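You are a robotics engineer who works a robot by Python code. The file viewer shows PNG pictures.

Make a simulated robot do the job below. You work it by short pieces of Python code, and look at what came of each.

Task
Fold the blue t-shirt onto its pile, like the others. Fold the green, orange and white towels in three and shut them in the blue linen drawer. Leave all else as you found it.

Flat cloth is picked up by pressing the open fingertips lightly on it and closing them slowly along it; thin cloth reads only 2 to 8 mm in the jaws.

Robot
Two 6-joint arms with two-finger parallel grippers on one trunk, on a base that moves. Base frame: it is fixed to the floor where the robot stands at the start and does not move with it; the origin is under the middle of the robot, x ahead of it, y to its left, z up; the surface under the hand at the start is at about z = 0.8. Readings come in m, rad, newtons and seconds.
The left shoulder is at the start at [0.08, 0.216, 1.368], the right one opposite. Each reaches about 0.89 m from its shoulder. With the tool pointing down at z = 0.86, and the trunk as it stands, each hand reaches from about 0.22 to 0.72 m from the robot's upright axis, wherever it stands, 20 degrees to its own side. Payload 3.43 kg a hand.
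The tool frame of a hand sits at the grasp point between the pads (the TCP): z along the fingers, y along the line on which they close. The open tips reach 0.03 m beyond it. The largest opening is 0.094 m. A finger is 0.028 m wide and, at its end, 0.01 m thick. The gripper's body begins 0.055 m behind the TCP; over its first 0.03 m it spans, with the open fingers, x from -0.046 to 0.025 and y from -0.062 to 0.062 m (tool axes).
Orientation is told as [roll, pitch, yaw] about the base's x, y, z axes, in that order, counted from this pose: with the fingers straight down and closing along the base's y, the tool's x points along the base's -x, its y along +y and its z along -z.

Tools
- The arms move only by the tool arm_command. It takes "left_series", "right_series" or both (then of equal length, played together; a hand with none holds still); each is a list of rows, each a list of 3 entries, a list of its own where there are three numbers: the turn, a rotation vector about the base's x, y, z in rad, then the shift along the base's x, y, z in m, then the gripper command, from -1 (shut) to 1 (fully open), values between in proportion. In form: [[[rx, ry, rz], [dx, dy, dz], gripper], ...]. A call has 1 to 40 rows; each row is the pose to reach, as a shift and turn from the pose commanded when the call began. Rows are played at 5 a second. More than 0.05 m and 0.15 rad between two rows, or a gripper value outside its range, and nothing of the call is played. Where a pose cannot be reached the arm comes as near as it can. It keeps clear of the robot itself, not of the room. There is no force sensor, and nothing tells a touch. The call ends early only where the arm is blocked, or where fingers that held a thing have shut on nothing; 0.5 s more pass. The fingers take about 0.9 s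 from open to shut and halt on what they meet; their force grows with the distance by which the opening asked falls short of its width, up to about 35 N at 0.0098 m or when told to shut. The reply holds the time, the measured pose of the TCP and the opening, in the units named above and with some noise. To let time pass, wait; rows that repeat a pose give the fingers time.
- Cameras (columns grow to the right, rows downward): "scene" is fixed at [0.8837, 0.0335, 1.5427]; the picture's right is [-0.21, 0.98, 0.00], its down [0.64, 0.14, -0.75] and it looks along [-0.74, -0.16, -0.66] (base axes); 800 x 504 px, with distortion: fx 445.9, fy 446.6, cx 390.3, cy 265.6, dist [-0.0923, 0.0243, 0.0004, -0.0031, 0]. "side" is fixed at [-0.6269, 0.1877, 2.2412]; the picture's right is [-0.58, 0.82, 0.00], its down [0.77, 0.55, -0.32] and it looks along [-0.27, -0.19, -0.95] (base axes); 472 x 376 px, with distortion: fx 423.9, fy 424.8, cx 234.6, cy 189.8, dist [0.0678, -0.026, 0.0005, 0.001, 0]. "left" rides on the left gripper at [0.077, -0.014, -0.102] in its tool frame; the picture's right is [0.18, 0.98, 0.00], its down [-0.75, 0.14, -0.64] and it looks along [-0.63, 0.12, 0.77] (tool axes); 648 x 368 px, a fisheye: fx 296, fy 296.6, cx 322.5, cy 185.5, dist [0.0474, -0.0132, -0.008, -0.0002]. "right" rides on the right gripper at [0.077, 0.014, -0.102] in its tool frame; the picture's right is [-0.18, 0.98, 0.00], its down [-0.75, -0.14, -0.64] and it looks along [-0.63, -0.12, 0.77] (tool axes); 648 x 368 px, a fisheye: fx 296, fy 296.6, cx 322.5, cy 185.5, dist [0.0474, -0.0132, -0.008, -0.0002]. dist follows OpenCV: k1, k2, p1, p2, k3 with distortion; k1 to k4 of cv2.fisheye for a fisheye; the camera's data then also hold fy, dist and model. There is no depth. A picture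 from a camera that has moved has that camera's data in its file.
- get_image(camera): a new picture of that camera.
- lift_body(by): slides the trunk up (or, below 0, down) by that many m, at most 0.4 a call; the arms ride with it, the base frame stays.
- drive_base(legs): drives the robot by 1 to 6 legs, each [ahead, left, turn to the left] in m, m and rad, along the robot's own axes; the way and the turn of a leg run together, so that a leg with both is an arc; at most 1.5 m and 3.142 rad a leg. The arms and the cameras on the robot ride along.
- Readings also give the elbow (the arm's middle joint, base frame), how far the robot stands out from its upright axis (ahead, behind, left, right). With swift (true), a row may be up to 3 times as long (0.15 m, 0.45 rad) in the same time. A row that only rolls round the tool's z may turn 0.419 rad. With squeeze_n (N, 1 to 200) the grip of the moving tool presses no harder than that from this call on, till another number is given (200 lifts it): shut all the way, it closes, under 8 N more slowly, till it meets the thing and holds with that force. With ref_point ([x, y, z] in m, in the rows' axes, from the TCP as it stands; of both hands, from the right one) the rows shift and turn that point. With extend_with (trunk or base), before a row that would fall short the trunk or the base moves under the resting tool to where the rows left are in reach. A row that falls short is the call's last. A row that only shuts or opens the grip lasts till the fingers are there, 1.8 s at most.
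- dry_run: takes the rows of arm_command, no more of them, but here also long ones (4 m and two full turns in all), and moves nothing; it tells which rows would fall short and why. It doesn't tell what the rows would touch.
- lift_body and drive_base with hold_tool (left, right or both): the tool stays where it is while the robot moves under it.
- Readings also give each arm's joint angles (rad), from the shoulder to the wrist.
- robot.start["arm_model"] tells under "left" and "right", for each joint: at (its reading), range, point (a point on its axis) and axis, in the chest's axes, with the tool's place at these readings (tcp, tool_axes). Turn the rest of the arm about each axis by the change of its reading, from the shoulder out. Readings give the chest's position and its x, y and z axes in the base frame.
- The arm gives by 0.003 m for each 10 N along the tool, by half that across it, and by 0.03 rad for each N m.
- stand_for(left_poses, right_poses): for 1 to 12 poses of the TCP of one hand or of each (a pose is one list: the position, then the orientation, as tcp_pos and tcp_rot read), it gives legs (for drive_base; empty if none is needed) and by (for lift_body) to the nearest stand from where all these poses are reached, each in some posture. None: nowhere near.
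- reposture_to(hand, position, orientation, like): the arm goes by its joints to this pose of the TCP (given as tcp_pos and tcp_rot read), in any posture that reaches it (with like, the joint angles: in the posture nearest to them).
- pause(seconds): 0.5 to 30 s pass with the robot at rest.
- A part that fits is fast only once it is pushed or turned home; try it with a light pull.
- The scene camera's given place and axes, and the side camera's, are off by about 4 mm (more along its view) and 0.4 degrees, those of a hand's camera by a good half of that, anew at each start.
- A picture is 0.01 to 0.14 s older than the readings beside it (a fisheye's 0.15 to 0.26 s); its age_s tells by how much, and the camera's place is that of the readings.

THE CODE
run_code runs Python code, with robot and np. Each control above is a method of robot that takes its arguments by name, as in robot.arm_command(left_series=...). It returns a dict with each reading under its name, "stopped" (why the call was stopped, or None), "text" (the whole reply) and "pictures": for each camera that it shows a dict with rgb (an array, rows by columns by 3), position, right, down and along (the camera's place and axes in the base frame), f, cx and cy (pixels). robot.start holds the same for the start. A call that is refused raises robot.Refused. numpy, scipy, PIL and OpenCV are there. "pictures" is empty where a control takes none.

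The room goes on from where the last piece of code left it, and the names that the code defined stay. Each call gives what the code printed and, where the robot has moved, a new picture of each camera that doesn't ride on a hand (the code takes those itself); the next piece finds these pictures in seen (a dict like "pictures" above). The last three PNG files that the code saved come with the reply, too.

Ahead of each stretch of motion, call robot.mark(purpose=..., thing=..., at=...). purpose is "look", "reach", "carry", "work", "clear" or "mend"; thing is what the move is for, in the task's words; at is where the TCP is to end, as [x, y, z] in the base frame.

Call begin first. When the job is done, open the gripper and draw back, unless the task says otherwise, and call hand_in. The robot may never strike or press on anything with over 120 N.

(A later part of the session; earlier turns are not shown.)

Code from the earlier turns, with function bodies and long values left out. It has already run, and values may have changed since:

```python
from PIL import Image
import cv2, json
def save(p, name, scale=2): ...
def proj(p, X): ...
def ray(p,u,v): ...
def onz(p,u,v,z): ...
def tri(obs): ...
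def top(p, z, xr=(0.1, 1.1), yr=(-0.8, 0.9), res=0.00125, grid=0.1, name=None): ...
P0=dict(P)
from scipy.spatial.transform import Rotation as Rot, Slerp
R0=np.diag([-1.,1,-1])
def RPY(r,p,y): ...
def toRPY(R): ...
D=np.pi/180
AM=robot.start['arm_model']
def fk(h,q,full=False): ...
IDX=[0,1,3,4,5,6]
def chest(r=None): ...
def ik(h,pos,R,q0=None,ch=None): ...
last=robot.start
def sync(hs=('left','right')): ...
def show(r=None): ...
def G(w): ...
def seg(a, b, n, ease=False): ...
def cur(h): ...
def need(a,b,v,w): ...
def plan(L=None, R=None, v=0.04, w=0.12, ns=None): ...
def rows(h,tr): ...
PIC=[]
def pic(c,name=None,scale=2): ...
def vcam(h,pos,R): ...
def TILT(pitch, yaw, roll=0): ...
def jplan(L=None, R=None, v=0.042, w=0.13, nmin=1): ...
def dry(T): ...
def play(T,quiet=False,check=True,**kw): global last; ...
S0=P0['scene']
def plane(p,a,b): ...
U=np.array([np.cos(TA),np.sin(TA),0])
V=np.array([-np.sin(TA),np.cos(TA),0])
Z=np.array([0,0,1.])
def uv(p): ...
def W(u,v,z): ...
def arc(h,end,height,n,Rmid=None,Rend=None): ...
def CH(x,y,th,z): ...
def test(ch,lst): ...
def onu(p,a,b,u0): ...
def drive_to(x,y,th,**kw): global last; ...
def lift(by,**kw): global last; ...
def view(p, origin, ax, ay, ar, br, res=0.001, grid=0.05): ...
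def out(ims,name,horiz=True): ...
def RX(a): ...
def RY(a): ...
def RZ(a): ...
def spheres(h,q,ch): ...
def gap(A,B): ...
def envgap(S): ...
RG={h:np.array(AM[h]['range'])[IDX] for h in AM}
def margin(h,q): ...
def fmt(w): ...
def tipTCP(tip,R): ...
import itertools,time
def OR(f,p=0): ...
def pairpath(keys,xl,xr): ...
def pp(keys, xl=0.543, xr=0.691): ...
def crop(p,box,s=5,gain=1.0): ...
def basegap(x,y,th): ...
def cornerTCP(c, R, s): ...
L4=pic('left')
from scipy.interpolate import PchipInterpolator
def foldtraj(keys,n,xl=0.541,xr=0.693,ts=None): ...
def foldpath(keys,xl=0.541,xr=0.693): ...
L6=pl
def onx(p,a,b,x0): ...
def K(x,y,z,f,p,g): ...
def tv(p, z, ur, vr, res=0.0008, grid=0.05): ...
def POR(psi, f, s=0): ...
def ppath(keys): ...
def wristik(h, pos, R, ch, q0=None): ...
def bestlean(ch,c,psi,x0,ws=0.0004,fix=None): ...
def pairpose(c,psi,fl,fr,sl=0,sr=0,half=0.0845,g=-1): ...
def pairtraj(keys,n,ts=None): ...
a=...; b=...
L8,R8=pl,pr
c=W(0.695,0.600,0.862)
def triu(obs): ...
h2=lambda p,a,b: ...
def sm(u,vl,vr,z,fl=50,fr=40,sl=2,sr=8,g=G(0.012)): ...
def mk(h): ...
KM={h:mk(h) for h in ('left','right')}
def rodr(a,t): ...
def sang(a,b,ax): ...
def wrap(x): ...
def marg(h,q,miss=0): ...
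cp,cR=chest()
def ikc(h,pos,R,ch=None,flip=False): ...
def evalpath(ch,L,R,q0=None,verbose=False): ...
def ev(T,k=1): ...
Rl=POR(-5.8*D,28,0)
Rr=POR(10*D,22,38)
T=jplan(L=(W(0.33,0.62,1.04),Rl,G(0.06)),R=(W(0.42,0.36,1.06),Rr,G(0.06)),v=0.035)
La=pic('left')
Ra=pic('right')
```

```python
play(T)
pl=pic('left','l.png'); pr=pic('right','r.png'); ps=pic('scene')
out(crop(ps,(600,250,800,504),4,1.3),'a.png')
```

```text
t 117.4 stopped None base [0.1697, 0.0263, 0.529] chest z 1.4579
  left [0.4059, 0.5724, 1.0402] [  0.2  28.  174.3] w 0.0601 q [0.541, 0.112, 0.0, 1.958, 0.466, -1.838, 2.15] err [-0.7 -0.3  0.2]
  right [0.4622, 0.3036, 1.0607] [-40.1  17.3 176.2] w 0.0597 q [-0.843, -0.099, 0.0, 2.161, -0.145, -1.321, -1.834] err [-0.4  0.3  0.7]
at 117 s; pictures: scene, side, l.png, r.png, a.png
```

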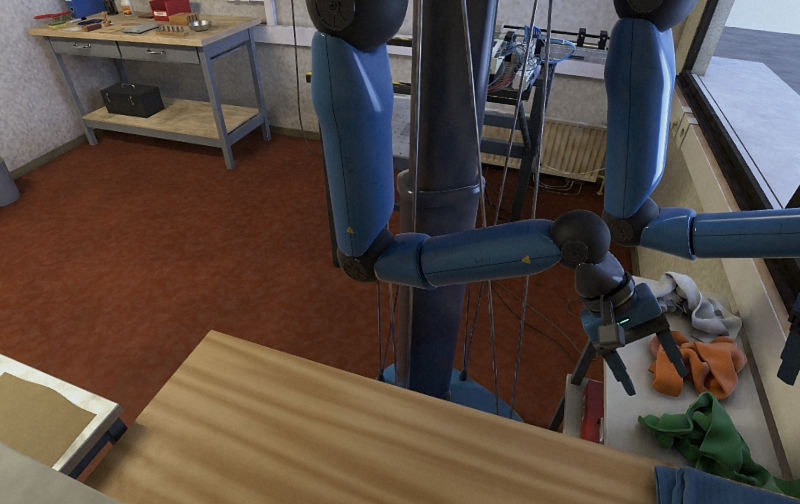

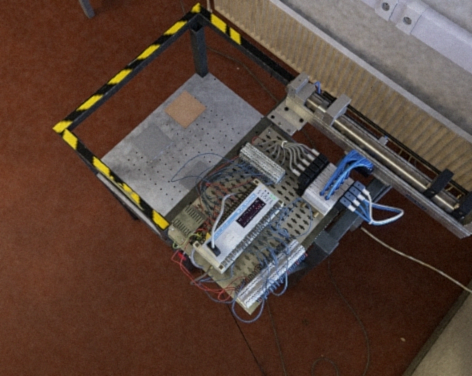

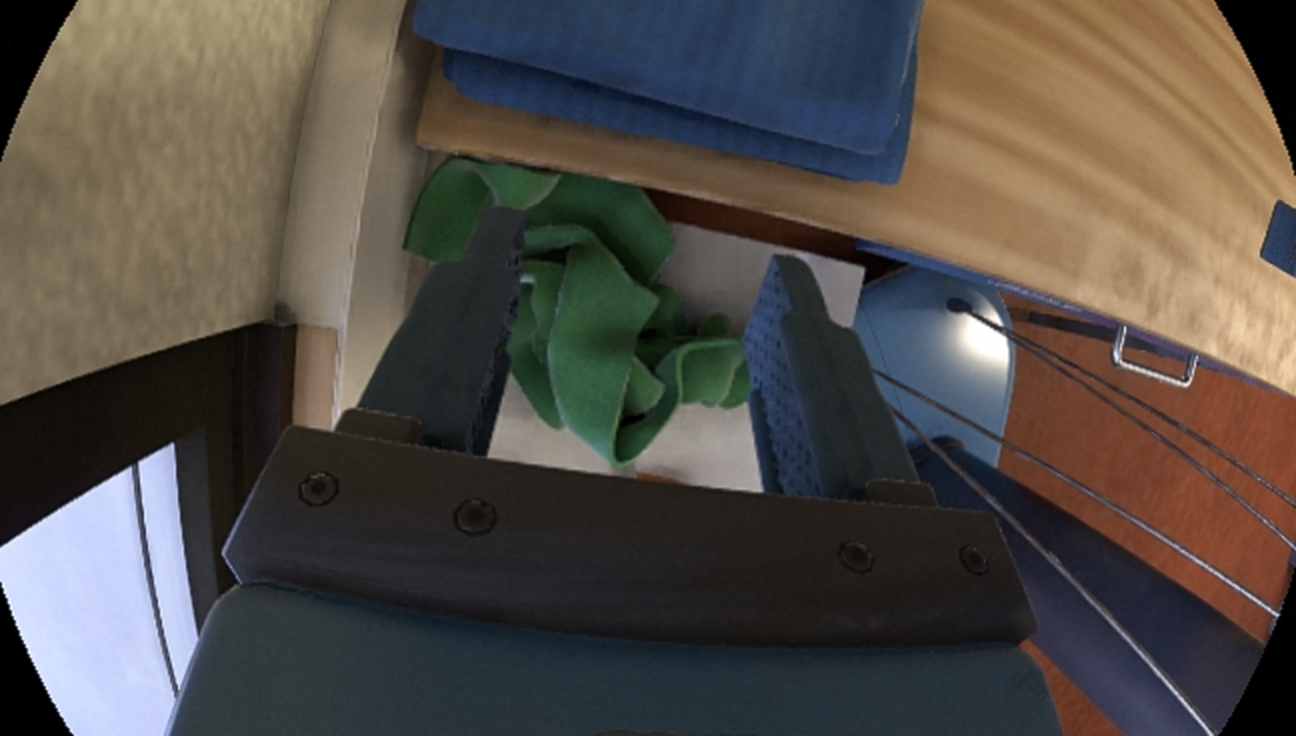

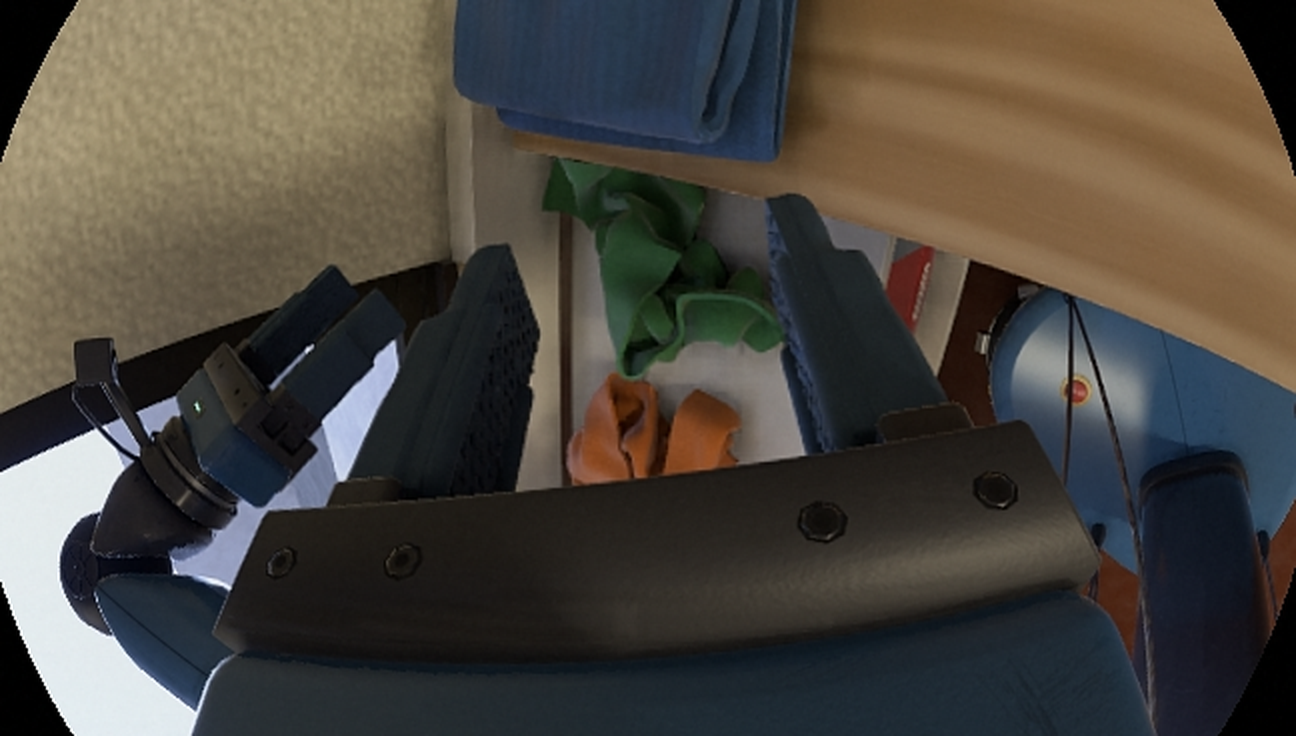

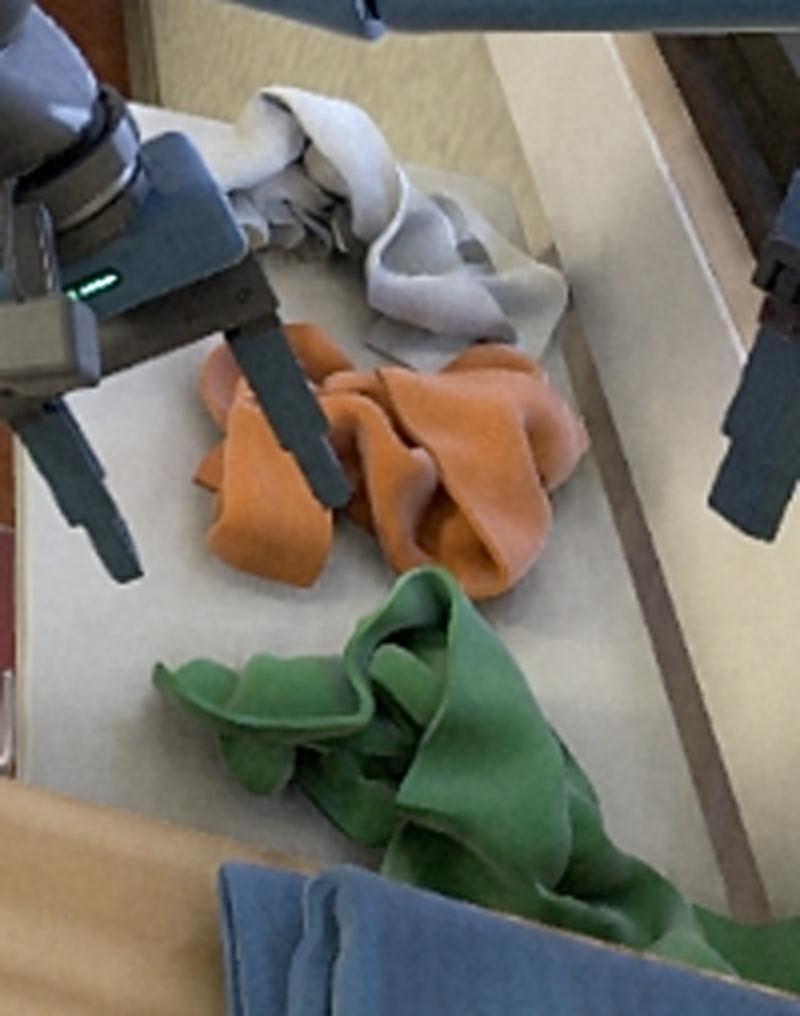

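```python
L9,R9,S9=pl,pr,ps
print('shirt near-left',triu([h2(pl,416,32),h2(pr,457,85)]),'near-right',triu([h2(pl,884,150),h2(pr,712,141),(ps,683,466)]))
def zoomat(p,X,half=0.16,size=640,gain=1.4,marks=[]):
    # upright pinhole close-up of point X
    o=np.asarray(p['position']); d=np.asarray(X)-o; dist=np.linalg.norm(d); d/=dist
    up=Z if abs(d[2])<0.9 else U
    r=np.cross(d,up); r/=np.linalg.norm(r); dn=np.cross(d,r)
    g=(np.arange(size)-size/2+0.5)*(2*half/size); A,B=np.meshgrid(g,g)
    q=proj(p,np.asarray(X)+A[...,None]*r+B[...,None]*dn).astype(np.float32)
    a=cv2.remap(p['rgb'],q[...,0],q[...,1],cv2.INTER_CUBIC).astype(float)
    a=np.ascontiguousarray((255*np.clip(a/255*gain,0,1)**0.8).astype(np.uint8))
    cam=dict(position=o,right=r,down=dn,along=d,f=dist*size/(2*half),fy=dist*size/(2*half),cx=size/2-0.5,cy=size/2-0.5,dist=np.zeros(5),model='radial',rgb=a.copy())
    for t in range(0,size,50):
        cv2.line(a,(t,0),(t,5),(255,255,0),1); cv2.line(a,(0,t),(5,t),(255,255,0),1)
        if t%100==0 and t: cv2.putText(a,str(t),(t-12,16),0,0.35,(255,255,0),1); cv2.putText(a,str(t),(7,t+4),0,0.35,(255,255,0),1)
    for M in marks:
        m=proj(cam,M); cv2.circle(a,(int(round(m[0])),int(round(m[1]))),3,(255,0,255),1)
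    cam['show']=a
    return cam
Cg=W(0.29,0.62,0.77)
ZG=[zoomat(p,Cg,0.19,600) for p in (S0,L4,L9,R9)]
Image.fromarray(np.vstack([np.hstack([z['show'] for z in ZG[:2]]),np.hstack([z['show'] for z in ZG[2:]])])).save('a.png')
```

```text
shirt near-left (array([0.4514, 0.7512, 0.861 ]), array([-0.9, -5.6,  1.7,  3.1])) near-right (array([0.4356, 0.4889, 0.8592]), array([-0.8, -0.8, -2. , -0.1, -2.1, -0.6]))
at 117 s; pictures: a.png
```

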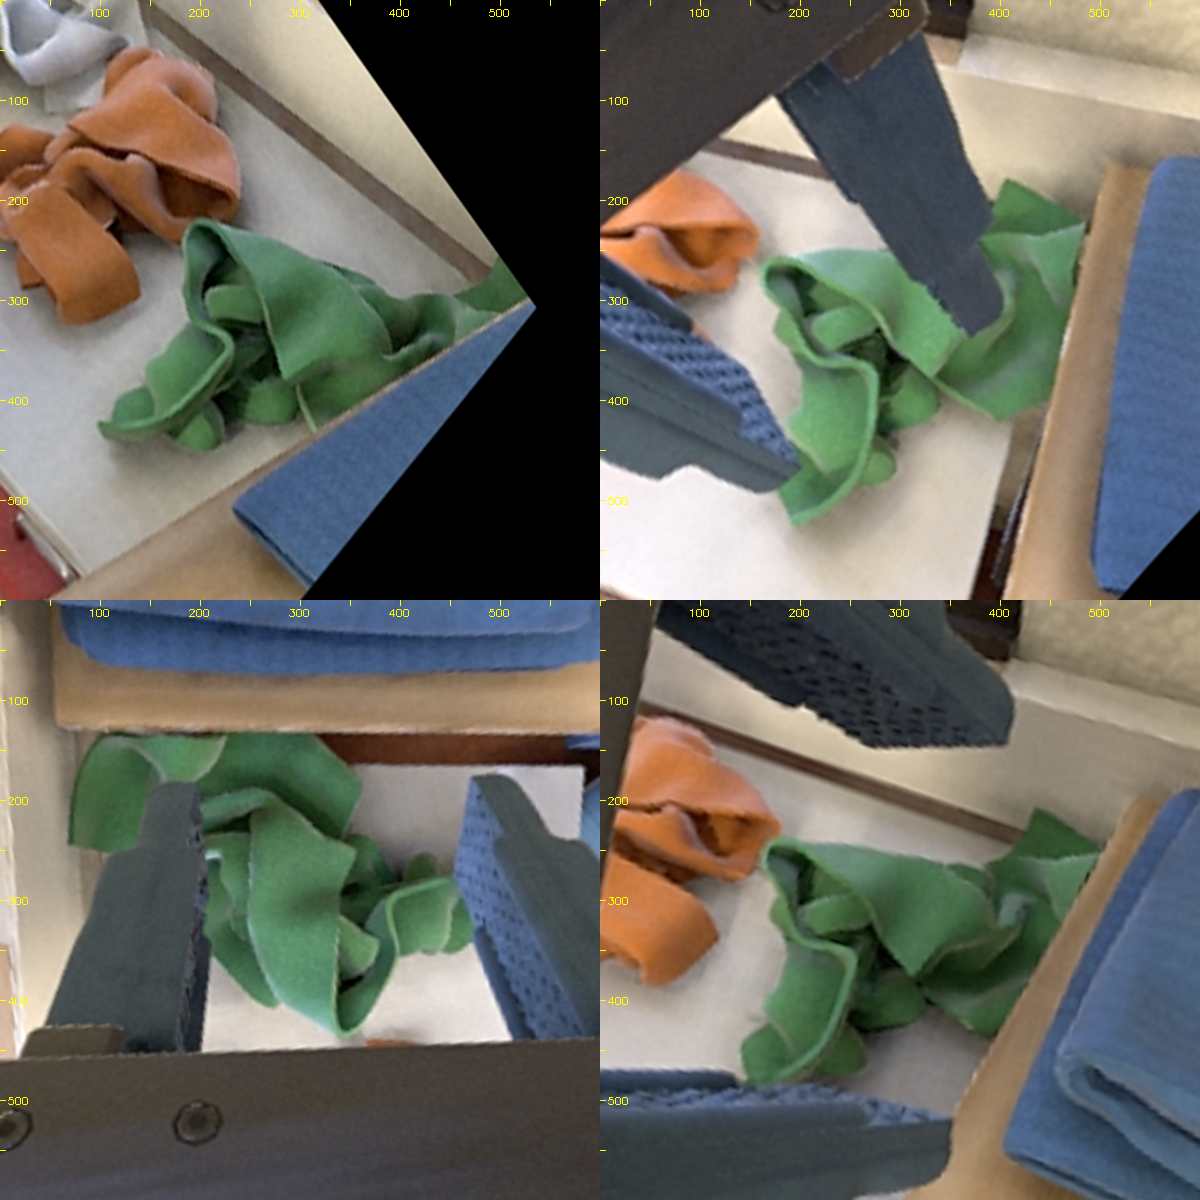

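```python
def T4(ZZ,pts):
    obs=[(z,*p) for z,p in zip(ZZ,pts) if p is not None]; X,e=tri(obs); 
    return X,float(np.abs(np.array(e)).max())
def pr3(name,X,e=0): print(name,'u,v,z',np.r_[uv(X),round(X[2],4)],'xyz',np.round(X,4),'res',e)
E=[('A',[(100,428),(195,525),None,None]),('e1',[(160,427),(255,470),None,(215,452)]),('e2',[(228,345),(273,378),(392,305),(250,353)]),('e3',[(190,300),(205,345),(392,350),(195,335)]),
   ('e4',[(200,222),(165,268),(345,432),(168,250)]),('e5',[(264,295),(275,315),(338,320),(270,305)]),('B',[(284,379),(331,376),(356,252),(319,375)]),('b2',[(385,335),None,(262,210),(385,315)]),('C',[None,(405,180),(68,246),(434,208)])]
GP={}
for n,pts in E:
    X,e=T4(ZG,pts); GP[n]=X; pr3(n,X,e)
ks=['A','e1','e2','e3','e4','e5','B']; print(sum(np.linalg.norm(GP[a]-GP[b]) for a,b in zip(ks,ks[1:])))
ZA=[zoomat(p,GP['A']+V*0.03,0.07,420) for p in (S0,L4,R8,L6,P0['left'],PIC[0])]
Image.fromarray(np.vstack([np.hstack([z['show'] for z in ZA[:3]]),np.hstack([z['show'] for z in ZA[3:]])])).save('a.png')
```

```text
A u,v,z [0.2786 0.4726 0.7443] xyz [0.3368 0.4331 0.7443] res 0.2
e1 u,v,z [0.2981 0.5082 0.7446] xyz [0.3607 0.4659 0.7446] res 8.7
e2 u,v,z [0.2898 0.5617 0.7706] xyz [0.3593 0.52   0.7706] res 6.3
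e3 u,v,z [0.2538 0.5609 0.7778] xyz [0.3235 0.5238 0.7778] res 7.3
e4 u,v,z [0.2132 0.5951 0.7983] xyz [0.2876 0.5629 0.7983] res 6.6
e5 u,v,z [0.2809 0.5973 0.7806] xyz [0.3551 0.5565 0.7806] res 3.7
B u,v,z [0.3217 0.5828 0.7511] xyz [0.3936 0.5369 0.7511] res 4.7
b2 u,v,z [0.3434 0.6431 0.7637] xyz [0.4229 0.5939 0.7637] res 5.9
C u,v,z [0.3236 0.7677 0.7535] xyz [0.4192 0.72   0.7535] res 2.8
0.3166149847466184
at 117 s; pictures: a.png
```

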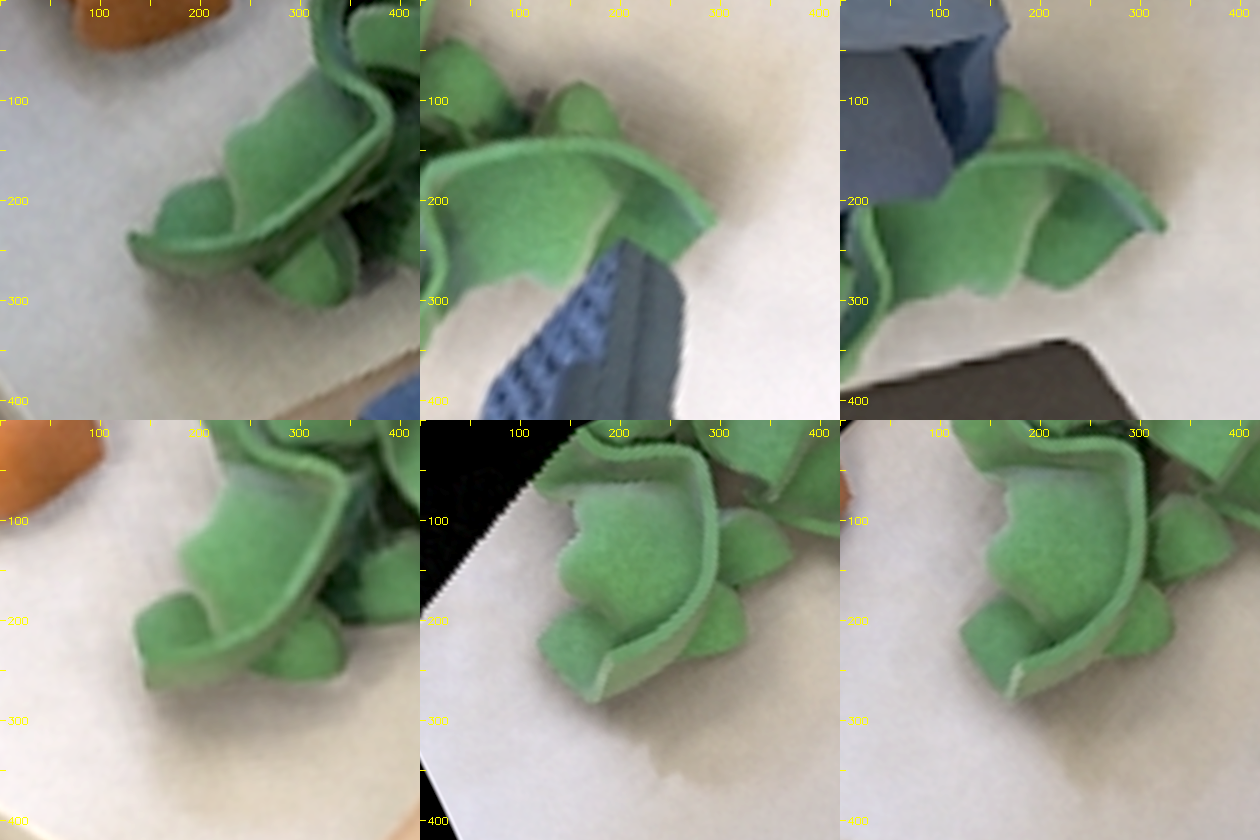

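```python
Xa,e=T4(ZA,[(131,235),(296,217),(325,228),(147,242),(188,237),(179,246)]); pr3('corner',Xa,e)
Xb,e=T4(ZA,[(138,262),None,None,(148,268),(176,281),(168,281)]); pr3('tab foot',Xb,e)
def curve3(c1,p1,c2,p2):
    # match points of curve 1 with the polyline p2 along their rays
    p2=np.array(p2,float); s=np.linspace(0,len(p2)-1,200); dense=np.c_[np.interp(s,range(len(p2)),p2[:,0]),np.interp(s,range(len(p2)),p2[:,1])]
    o=[]
    for a in p1:
        t=np.linspace(0.05,1.3,2500); Xs=np.asarray(c1['position'])+t[:,None]*ray(c1,*a); q=proj(c2,Xs)
        d=np.linalg.norm(q[:,None]-dense[None],axis=2).min(1); i=d.argmin(); o.append((Xs[i],d[i]))
    return o
for X,e in curve3(ZA[1],[(270,190),(240,167),(200,152),(150,147)],ZA[0],[(131,235),(160,243),(200,246),(240,240),(280,226),(330,185),(383,130)]): pr3('edge',X,round(e,1))
for X,e in curve3(ZA[1],[(270,190),(240,167),(200,152),(150,147)],ZA[4],[(188,237),(220,222),(255,195),(280,160),(292,120),(292,70)]): pr3('edge2',X,round(e,1))
print('cart top',triu([h2(L4,797,52),h2(L9,866,267),h2(R8,1127,250)]))
```

```text
corner u,v,z [0.2809 0.4665 0.7607] xyz [0.3383 0.4268 0.7607] res 13.6
tab foot u,v,z [0.2718 0.4787 0.7307] xyz [0.3308 0.44   0.7307] res 11.3
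edge u,v,z [0.2887 0.479  0.7514] xyz [0.3476 0.4381 0.7514] res 0.1
edge u,v,z [0.2951 0.4898 0.75  ] xyz [0.3553 0.448  0.75  ] res 0.4
edge u,v,z [0.2988 0.5042 0.7487] xyz [0.3608 0.4618 0.7487] res 0.5
edge u,v,z [0.2994 0.5216 0.7499] xyz [0.3637 0.479  0.7499] res 0.1
edge2 u,v,z [0.294  0.4714 0.7736] xyz [0.3519 0.4299 0.7736] res 0.4
edge2 u,v,z [0.3063 0.4712 0.8006] xyz [0.364  0.4281 0.8006] res 0.1
edge2 u,v,z [0.3041 0.4939 0.7742] xyz [0.3648 0.4509 0.7742] res 6.2
edge2 u,v,z [0.3006 0.5191 0.7553] xyz [0.3645 0.4764 0.7553] res 2.5
cart top (array([0.3771, 0.4126, 0.7125]), array([ 1.6, -1.9,  0.3, -0.1, -2. ,  1.1]))
at 117 s; pictures: none, as the robot has not moved
```

```python
def TOOL(point,close,camside=None):
    # tool axes from the pointing direction and the closing direction (world vectors)
    z=np.asarray(point,float); z=z/np.linalg.norm(z); y=np.asarray(close,float); y=y-z*(y@z); y/=np.linalg.norm(y); x=np.cross(y,z)
    if camside is not None and x@np.asarray(camside)<0: x,y=-x,-y
    return np.c_[x,y,z]
def Wd(u,v,z=0): return u*U+v*V+z*Z
def body(x,y,z): 
    cp,cR=chest(); return np.r_[(cp+cR@np.array([x,y,0]))[:2],z]
RA=TOOL(Wd(0.1,0.12,-1),Wd(0.8,-0.6),camside=Wd(-0.6,-0.8))
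tipA=W(0.290,0.483,0.733)
Rr=chest()[1]@TILT(-25*D,90*D,35*D)
T=jplan(L=(tipA-RA[:,2]*0.09,RA,G(0.04)),R=(body(0.46,-0.24,1.08),Rr,G(0.04)),v=0.04)
print(ev(T),dry(T))
robot.mark(purpose='reach',thing='green towel, a corner',at=(tipA-RA[:,2]*0.03).tolist())
play(T)
pl=pic('left','l.png'); ps=pic('scene')
ZA=[zoomat(p,tipA+Z*0.01,0.06,480,marks=[tipA,W(0.280,0.470,0.752)]) for p in (pl,ps,L4)]
out([z['show'] for z in ZA],'a.png')
```

```text
20 rows err 0.000 marg 0.19 gap 0.194 env 0.081 cart every row is in reach
t 122.1 stopped None base [0.1698, 0.0264, 0.529] chest z 1.4579
  left [0.3386, 0.4329, 0.8221] [-0.2 -8.9 45.9] w 0.0398 q [0.169, -0.29, 0.0, 1.738, -0.014, -1.295, 0.105] err [-0.6  0.4  0.2]
  right [0.6879, 0.0537, 1.0802] [-25.1 -35.1 120.4] w 0.0406 q [0.419, -0.012, 0.0, 2.143, 0.733, -1.819, -1.548] err [-0.6  0.4  0.2]
at 122 s; pictures: scene, side, l.png, a.png
```

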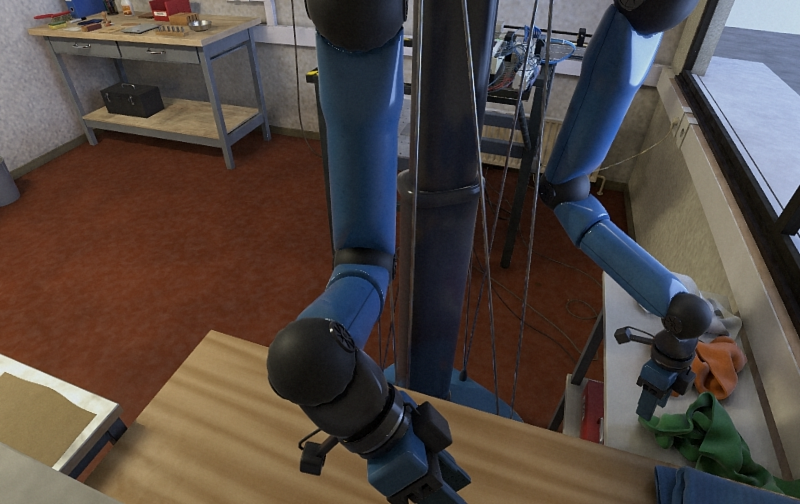

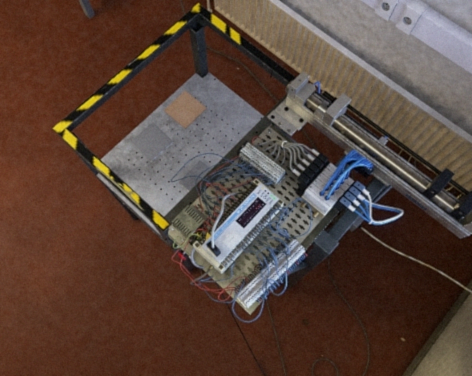

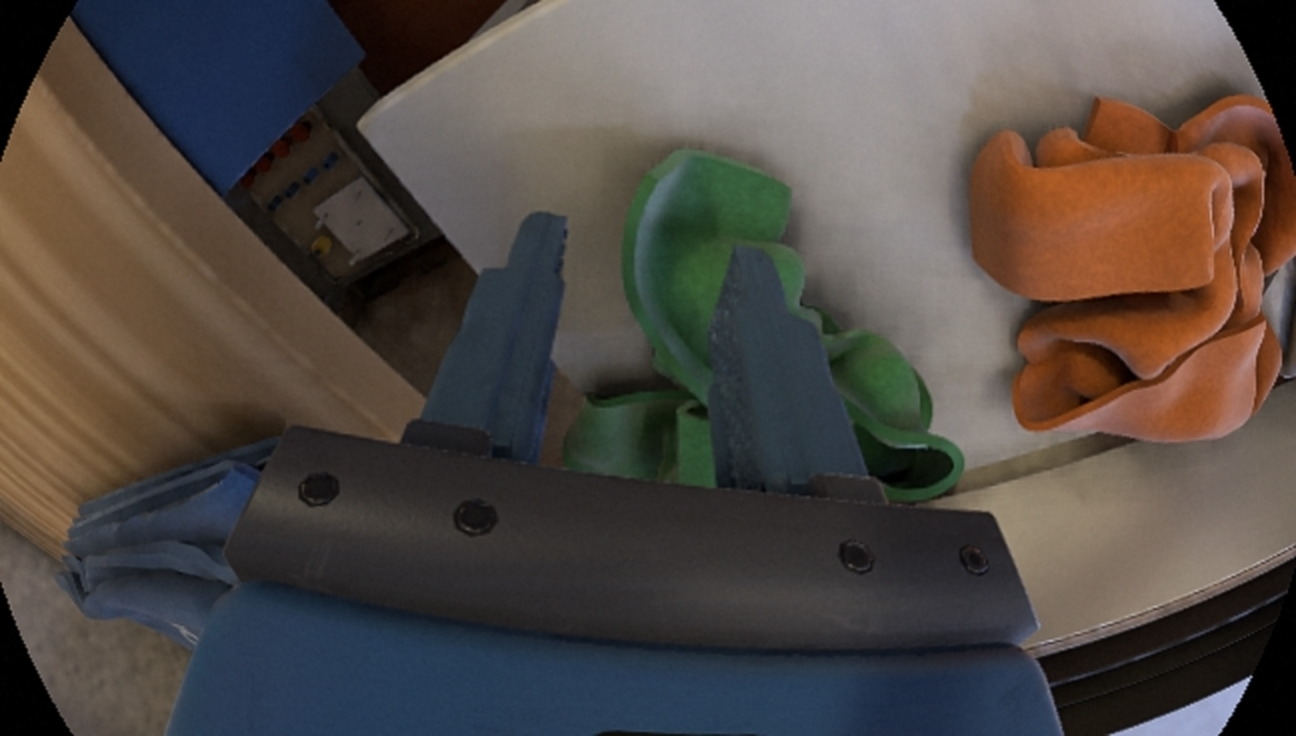

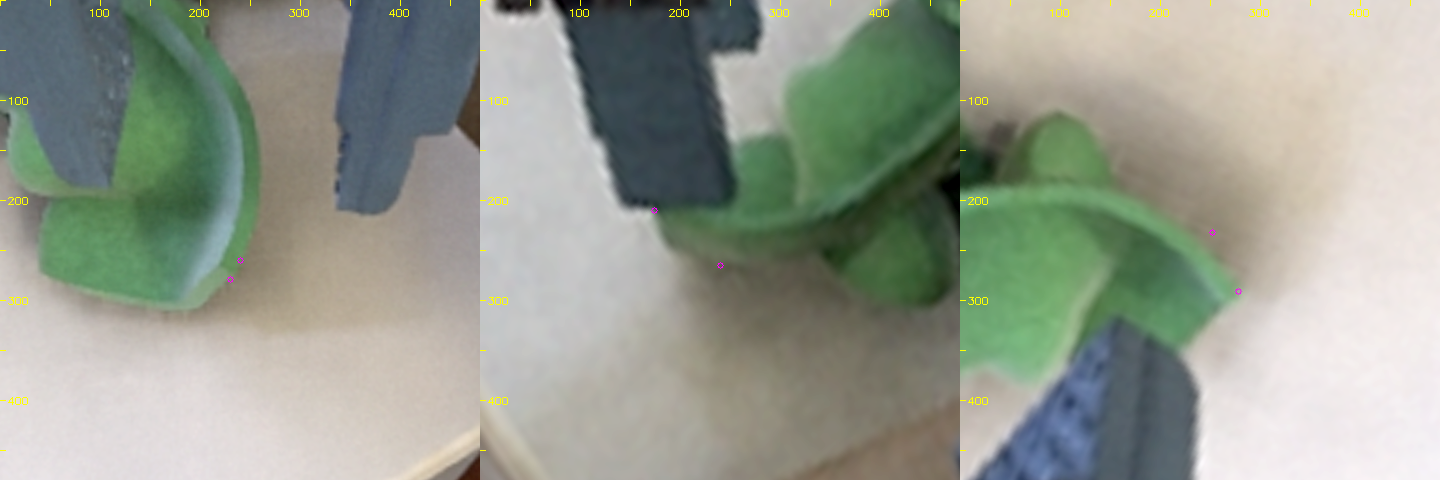

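```python
tipA=W(0.288,0.4845,0.733)
T=plan(L=[(tipA-RA[:,2]*0.03,RA,G(0.034)),(None,None,-1),(None,None,None)],v=0.018,ns=[4,4,1])
play(T)
pl=pic('left','l.png')
```

```text
t 130.0 stopped None base [0.1698, 0.0264, 0.529] chest z 1.4579
  left [0.3439, 0.4404, 0.7637] [-0.2 -8.7 45.9] w 0.0027 q [0.18, -0.213, 0.0, 1.482, -0.012, -1.117, 0.096] err [-0.3 -0.1  1.1]
  right [0.688, 0.0535, 1.0803] [-25.1 -35.1 120.4] w 0.0406 q [0.419, -0.012, 0.0, 2.143, 0.731, -1.819, -1.548] err [-0.5  0.2  0.3]
at 130 s; pictures: scene, side, l.png
```

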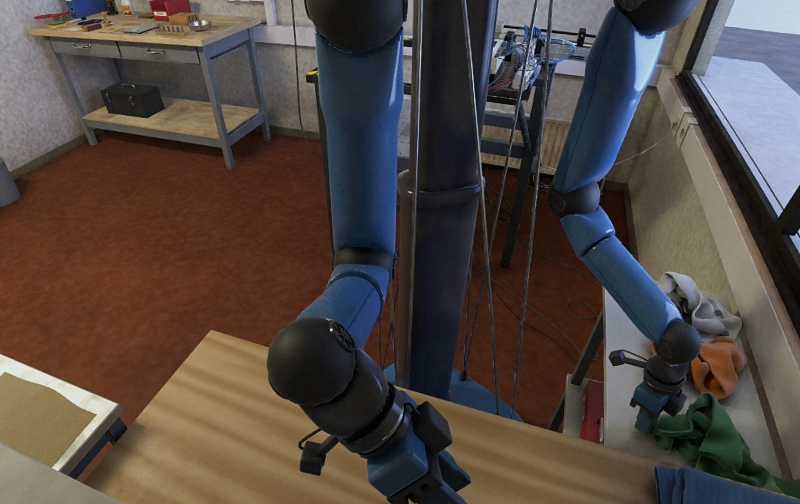

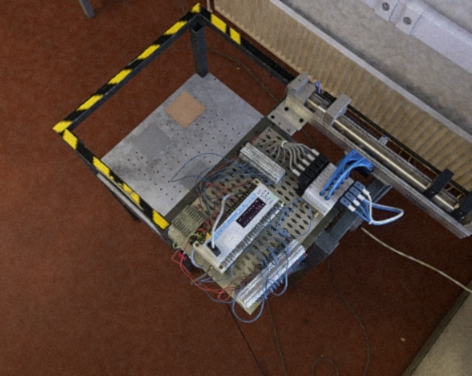

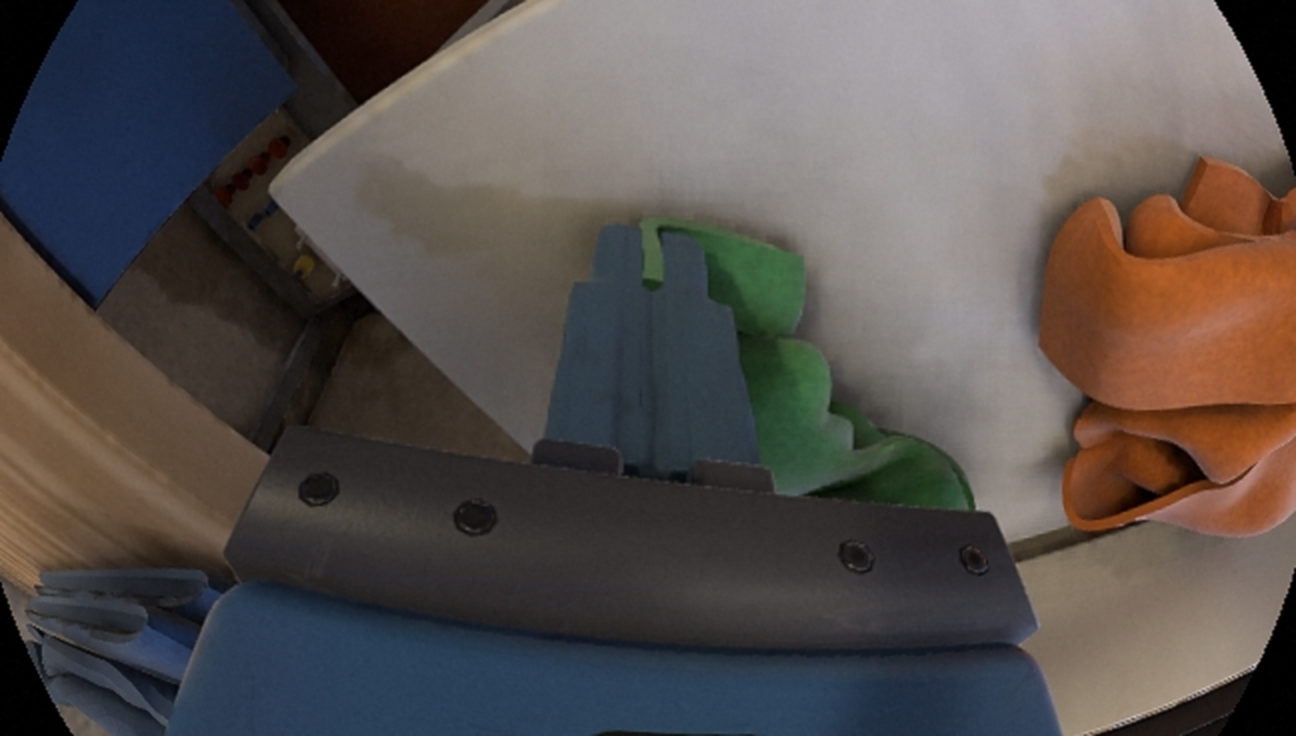

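```python
def spline(h,keys,n,ts=None):
    # keys: (pos,R,g) after the present pose; smooth path through them
    ks=[cur(h)]+[(np.asarray(k[0],float),k[1],k[2]) for k in keys]
    t=np.linspace(0,1,len(ks)) if ts is None else np.asarray(ts)
    f=PchipInterpolator(t,np.array([k[0] for k in ks]),axis=0); sl=Slerp(t,Rot.from_matrix([k[1] for k in ks]))
    gs=[ks[0][2]]
    for k in ks[1:]: gs.append(gs[-1] if k[2] is None else k[2])
    return [(f(s),sl(s).as_matrix(),float(np.interp(s,t,gs))) for s in np.arange(1,n+1)/n]
def autospl(L=None,R=None,v=0.038,w=0.125,ts=None):
    Wk={h:k for h,k in (('left',L),('right',R)) if k}
    if ts is None:
        c=[]
        for i in range(len(next(iter(Wk.values())))):
            m=1e-3
            for h,k in Wk.items():
                a=cur(h) if i==0 else k[i-1]; b=k[i]
                m=max(m,np.linalg.norm(np.asarray(a[0])-b[0])/v,Rot.from_matrix(a[1].T@b[1]).magnitude()/w)
            c.append(m)
        ts=np.r_[0,np.cumsum(c)]; n0=int(np.ceil(ts[-1])); ts=ts/ts[-1]; ts[-1]=1
    else: n0=2
    for n in range(max(n0,1),200):
        T={h:spline(h,k,n,ts) for h,k in Wk.items()}
        if all(need(a,b,min(0.048,v*1.3),min(0.145,w*1.2))==1 for h in T for a,b in zip([cur(h)]+T[h][:-1],T[h])): return T
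def HOLD(h,az,f,s=0):
    # towel hold: facing az (world), leaning forward f, pointing left s; jaws close across the towel, camera on the outer side
    return RZ(az)@RX(s*D)@RY(-f*D)@RZ((-90 if h=='left' else 90)*D)@R0
az=52*D
keys=[(W(0.29,0.53,0.92),RZ(az)@RY(-18*D)@RZ(-25*D)@R0,-1),(W(0.30,0.59,1.15),RZ(az)@RY(-50*D)@RZ(-60*D)@R0,-1),(W(0.30,0.62,1.40),HOLD('left',az,82),-1)]
T=autospl(L=keys,v=0.034)
print(ev(T,2),dry(T))
robot.mark(purpose='work',thing='green towel: lift it by the corner so it hangs out',at=W(0.30,0.62,1.40).tolist())
play(T)
ps=pic('scene'); pr=pic('right','r.png')
```

```text
20 rows err 0.000 marg -0.20 gap 0.321 env 0.082 cart left hand would fall short: row 14, 15, 16, 17, 18, 19, 20 (row 14: joint 3 at its end (1 is at the shoulder); short by 0.023 m and 0.07 rad; no clear posture reaches the last pose from here; it does with the base -0.1 m ahead and 0.0 to the left; with extend_with the robot looks for a place from which the rows are in reach)
Traceback (most recent call last):
  File "code80", line 33, in <module>
    play(T)
    ~~~~^^^
  File "code7", line 7, in play
    if 'every row is in reach' not in t: raise RuntimeError('not played: '+t)
                                         ^^^^^^^^^^^^^^^^^^^^^^^^^^^^^^^^^^^^
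RuntimeError: not played: left hand would fall short: row 14, 15, 16, 17, 18, 19, 20 (row 14: joint 3 at its end (1 is at the shoulder); short by 0.023 m and 0.07 rad; no clear posture reaches the last pose from here; it does with the base -0.1 m ahead and 0.0 to the left; with extend_with the robot looks for a place from which the rows are in reach)
at 130 s; pictures: scene, side
```

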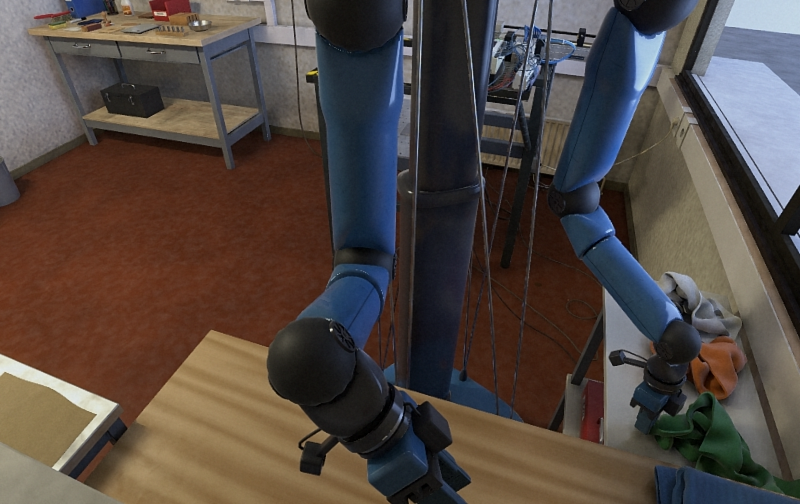

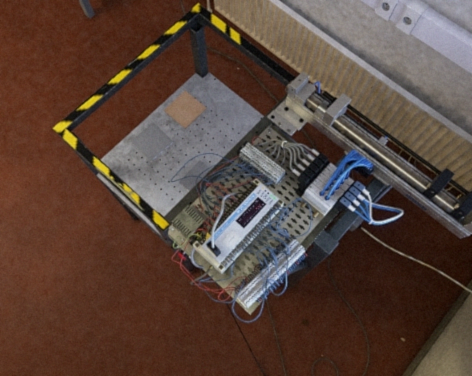

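```python
best=None
for az2,f2,az3,f3 in itertools.product((35,20,5),(35,50),(10,-5,-20),(60,75,88)):
    keys=[(W(0.29,0.53,0.92),RZ(40*D)@RY(-14*D)@RZ(-25*D)@R0,-1),(W(0.30,0.60,1.16),RZ(az2*D)@RY(-f2*D)@RZ(-55*D)@R0,-1),(W(0.30,0.63,1.42),HOLD('left',az3*D,f3),-1)]
    tr=spline('left',keys,14); m=min(marg('left',*ikc('left',p,Rm)) for p,Rm,g in tr)
    if best is None or m>best[0]: best=(m,az2,f2,az3,f3,keys)
print(best[:5]); keys=best[5]
T=autospl(L=keys,v=0.034); print(ev(T,2),dry(T))
```

```text
(np.float64(0.19964188091104718), 5, 50, -5, 88)
23 rows err 0.000 marg 0.19 gap 0.320 env 0.056 cart every row is in reach
at 130 s; pictures: scene, side
```

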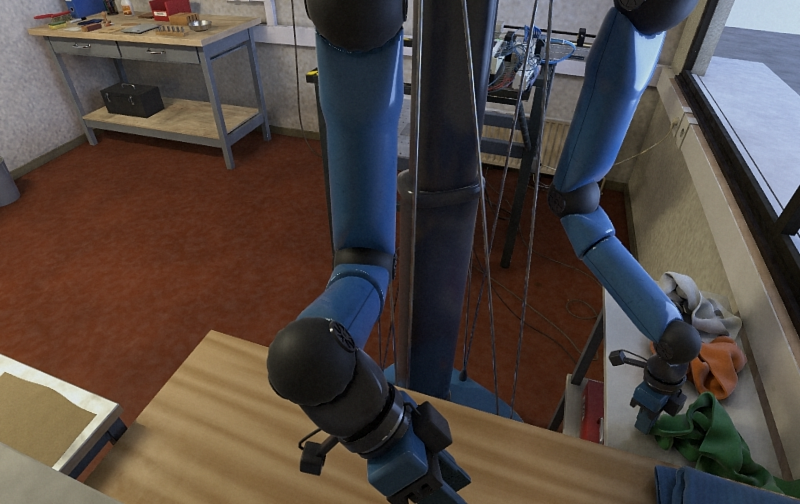

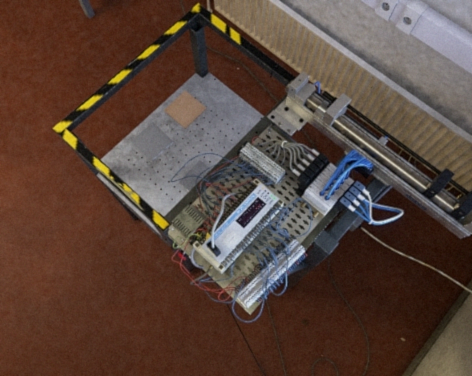

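```python
play(T)
ps=pic('scene'); pr=pic('right','r.png'); pl=pic('left','l.png')
```

```text
t 135.9 stopped None base [0.1698, 0.0264, 0.529] chest z 1.4579
  left [0.3776, 0.587, 1.4199] [ 88.1  -0.3 -95. ] w 0.0027 q [0.918, 0.459, 0.0, 2.278, 1.525, -1.588, -1.969] err [-0.5  0.6 -0.1]
  right [0.688, 0.0538, 1.0802] [-25.1 -35.  120.4] w 0.0406 q [0.419, -0.012, 0.0, 2.143, 0.731, -1.819, -1.548] err [-0.5  0.5  0.2]
at 137 s; pictures: scene, side, r.png, l.png
```

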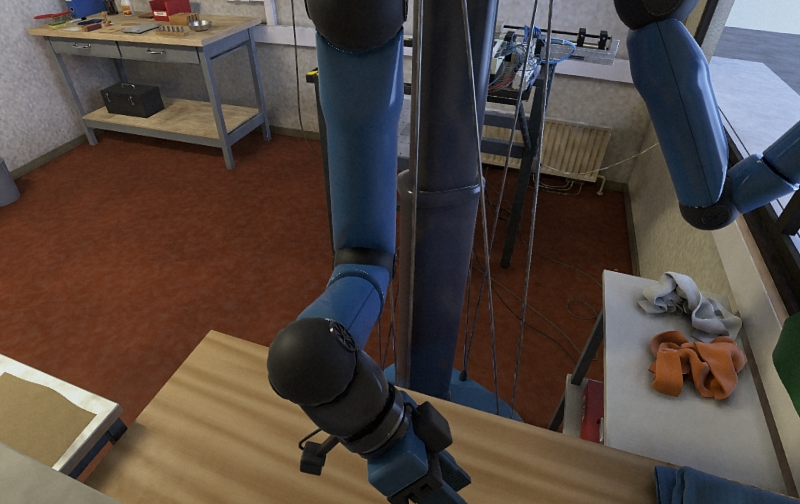

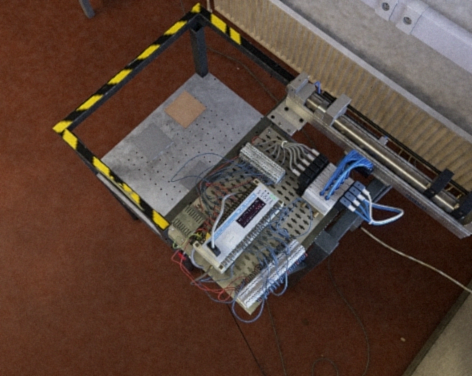

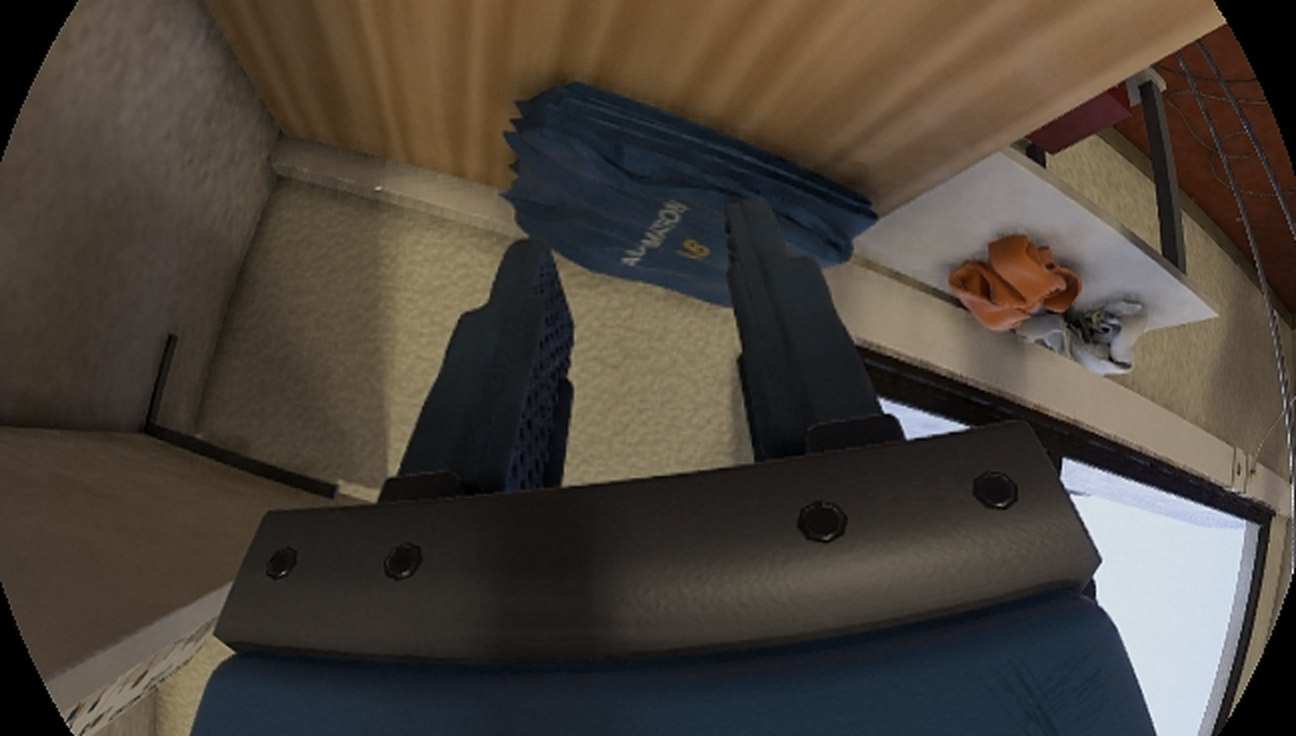

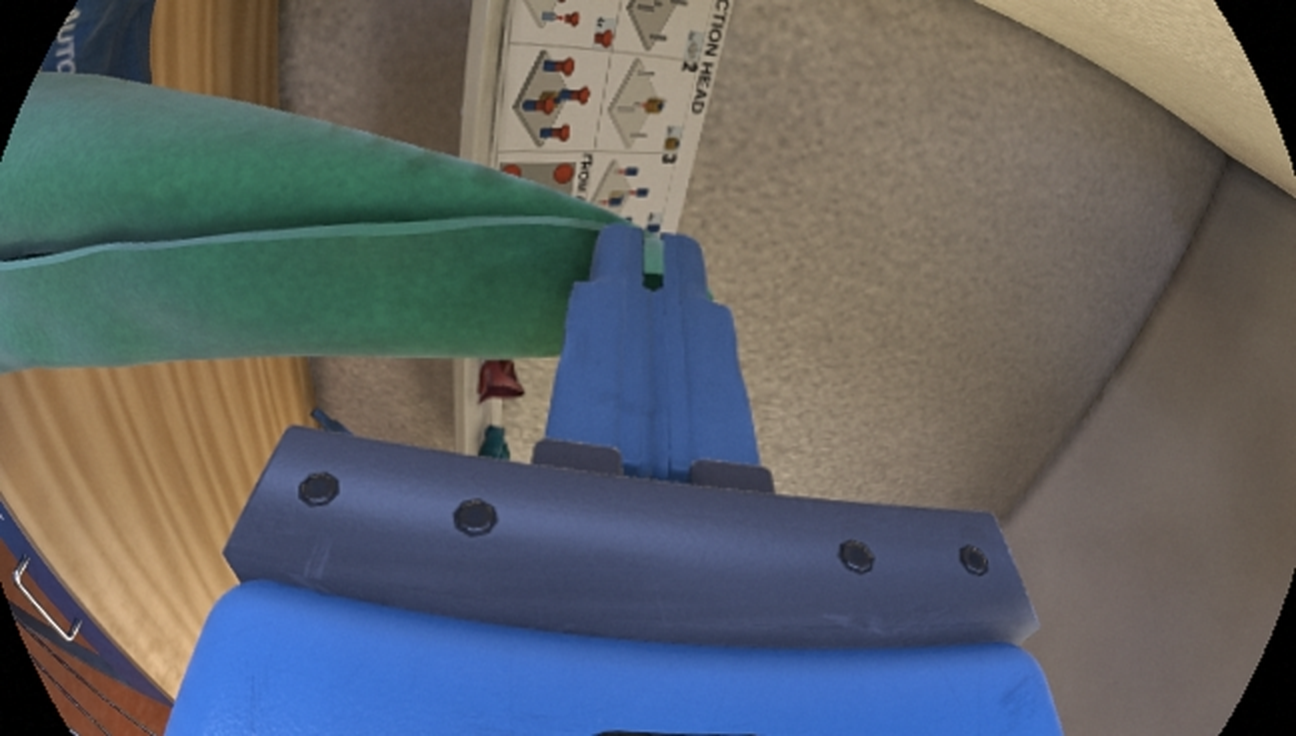

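```python
show()
import inspect
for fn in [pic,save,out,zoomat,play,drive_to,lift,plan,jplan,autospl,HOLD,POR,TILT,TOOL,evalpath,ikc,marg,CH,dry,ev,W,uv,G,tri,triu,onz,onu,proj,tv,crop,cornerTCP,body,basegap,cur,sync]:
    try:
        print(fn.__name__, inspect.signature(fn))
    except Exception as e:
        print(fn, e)
a=pic('scene','S20'); b=pic('left','L20'); c=pic('right','R20')
from PIL import Image
Image.fromarray(a['rgb']).resize((1600,1008)).save('s.png')
Image.fromarray(b['rgb']).resize((1296,736)).save('l.png')
Image.fromarray(c['rgb']).resize((1296,736)).save('r.png')
```

```text
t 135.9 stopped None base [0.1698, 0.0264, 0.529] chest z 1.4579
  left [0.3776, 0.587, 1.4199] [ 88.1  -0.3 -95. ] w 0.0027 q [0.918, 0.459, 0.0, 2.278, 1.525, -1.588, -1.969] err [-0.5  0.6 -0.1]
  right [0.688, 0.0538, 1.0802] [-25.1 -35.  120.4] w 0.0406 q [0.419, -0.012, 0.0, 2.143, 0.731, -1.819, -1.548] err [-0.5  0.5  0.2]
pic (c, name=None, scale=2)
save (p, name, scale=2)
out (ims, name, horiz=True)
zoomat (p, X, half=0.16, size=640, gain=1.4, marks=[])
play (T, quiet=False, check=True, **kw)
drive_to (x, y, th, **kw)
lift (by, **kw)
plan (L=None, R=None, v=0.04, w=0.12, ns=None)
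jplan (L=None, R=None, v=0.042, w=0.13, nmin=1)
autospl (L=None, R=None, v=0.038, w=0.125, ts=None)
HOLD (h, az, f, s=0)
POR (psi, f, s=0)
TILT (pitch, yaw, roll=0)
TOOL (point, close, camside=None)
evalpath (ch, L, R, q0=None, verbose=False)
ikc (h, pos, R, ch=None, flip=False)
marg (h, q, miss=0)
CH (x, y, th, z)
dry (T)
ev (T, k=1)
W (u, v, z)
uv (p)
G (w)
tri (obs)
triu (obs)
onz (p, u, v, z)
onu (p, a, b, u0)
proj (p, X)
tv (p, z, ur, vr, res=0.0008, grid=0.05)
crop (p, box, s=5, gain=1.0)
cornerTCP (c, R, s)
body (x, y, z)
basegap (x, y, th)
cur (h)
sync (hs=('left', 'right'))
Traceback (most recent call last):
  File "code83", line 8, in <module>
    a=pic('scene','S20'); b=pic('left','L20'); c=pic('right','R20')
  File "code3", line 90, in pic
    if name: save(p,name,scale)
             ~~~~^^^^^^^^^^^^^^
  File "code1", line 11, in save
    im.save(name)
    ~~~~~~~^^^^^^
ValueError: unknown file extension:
at 139 s; pictures: none, as the robot has not moved
```

```python
a=pic('scene','S20.png'); b=pic('left','L20.png'); c=pic('right','R20.png')
print(PIC.keys())
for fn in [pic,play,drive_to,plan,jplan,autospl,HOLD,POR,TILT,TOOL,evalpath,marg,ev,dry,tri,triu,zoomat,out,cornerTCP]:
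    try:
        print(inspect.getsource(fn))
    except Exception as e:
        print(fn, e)
```

```text
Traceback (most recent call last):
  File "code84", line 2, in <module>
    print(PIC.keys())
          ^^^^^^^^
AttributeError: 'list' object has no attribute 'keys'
at 140 s; pictures: S20.png, L20.png, R20.png
```

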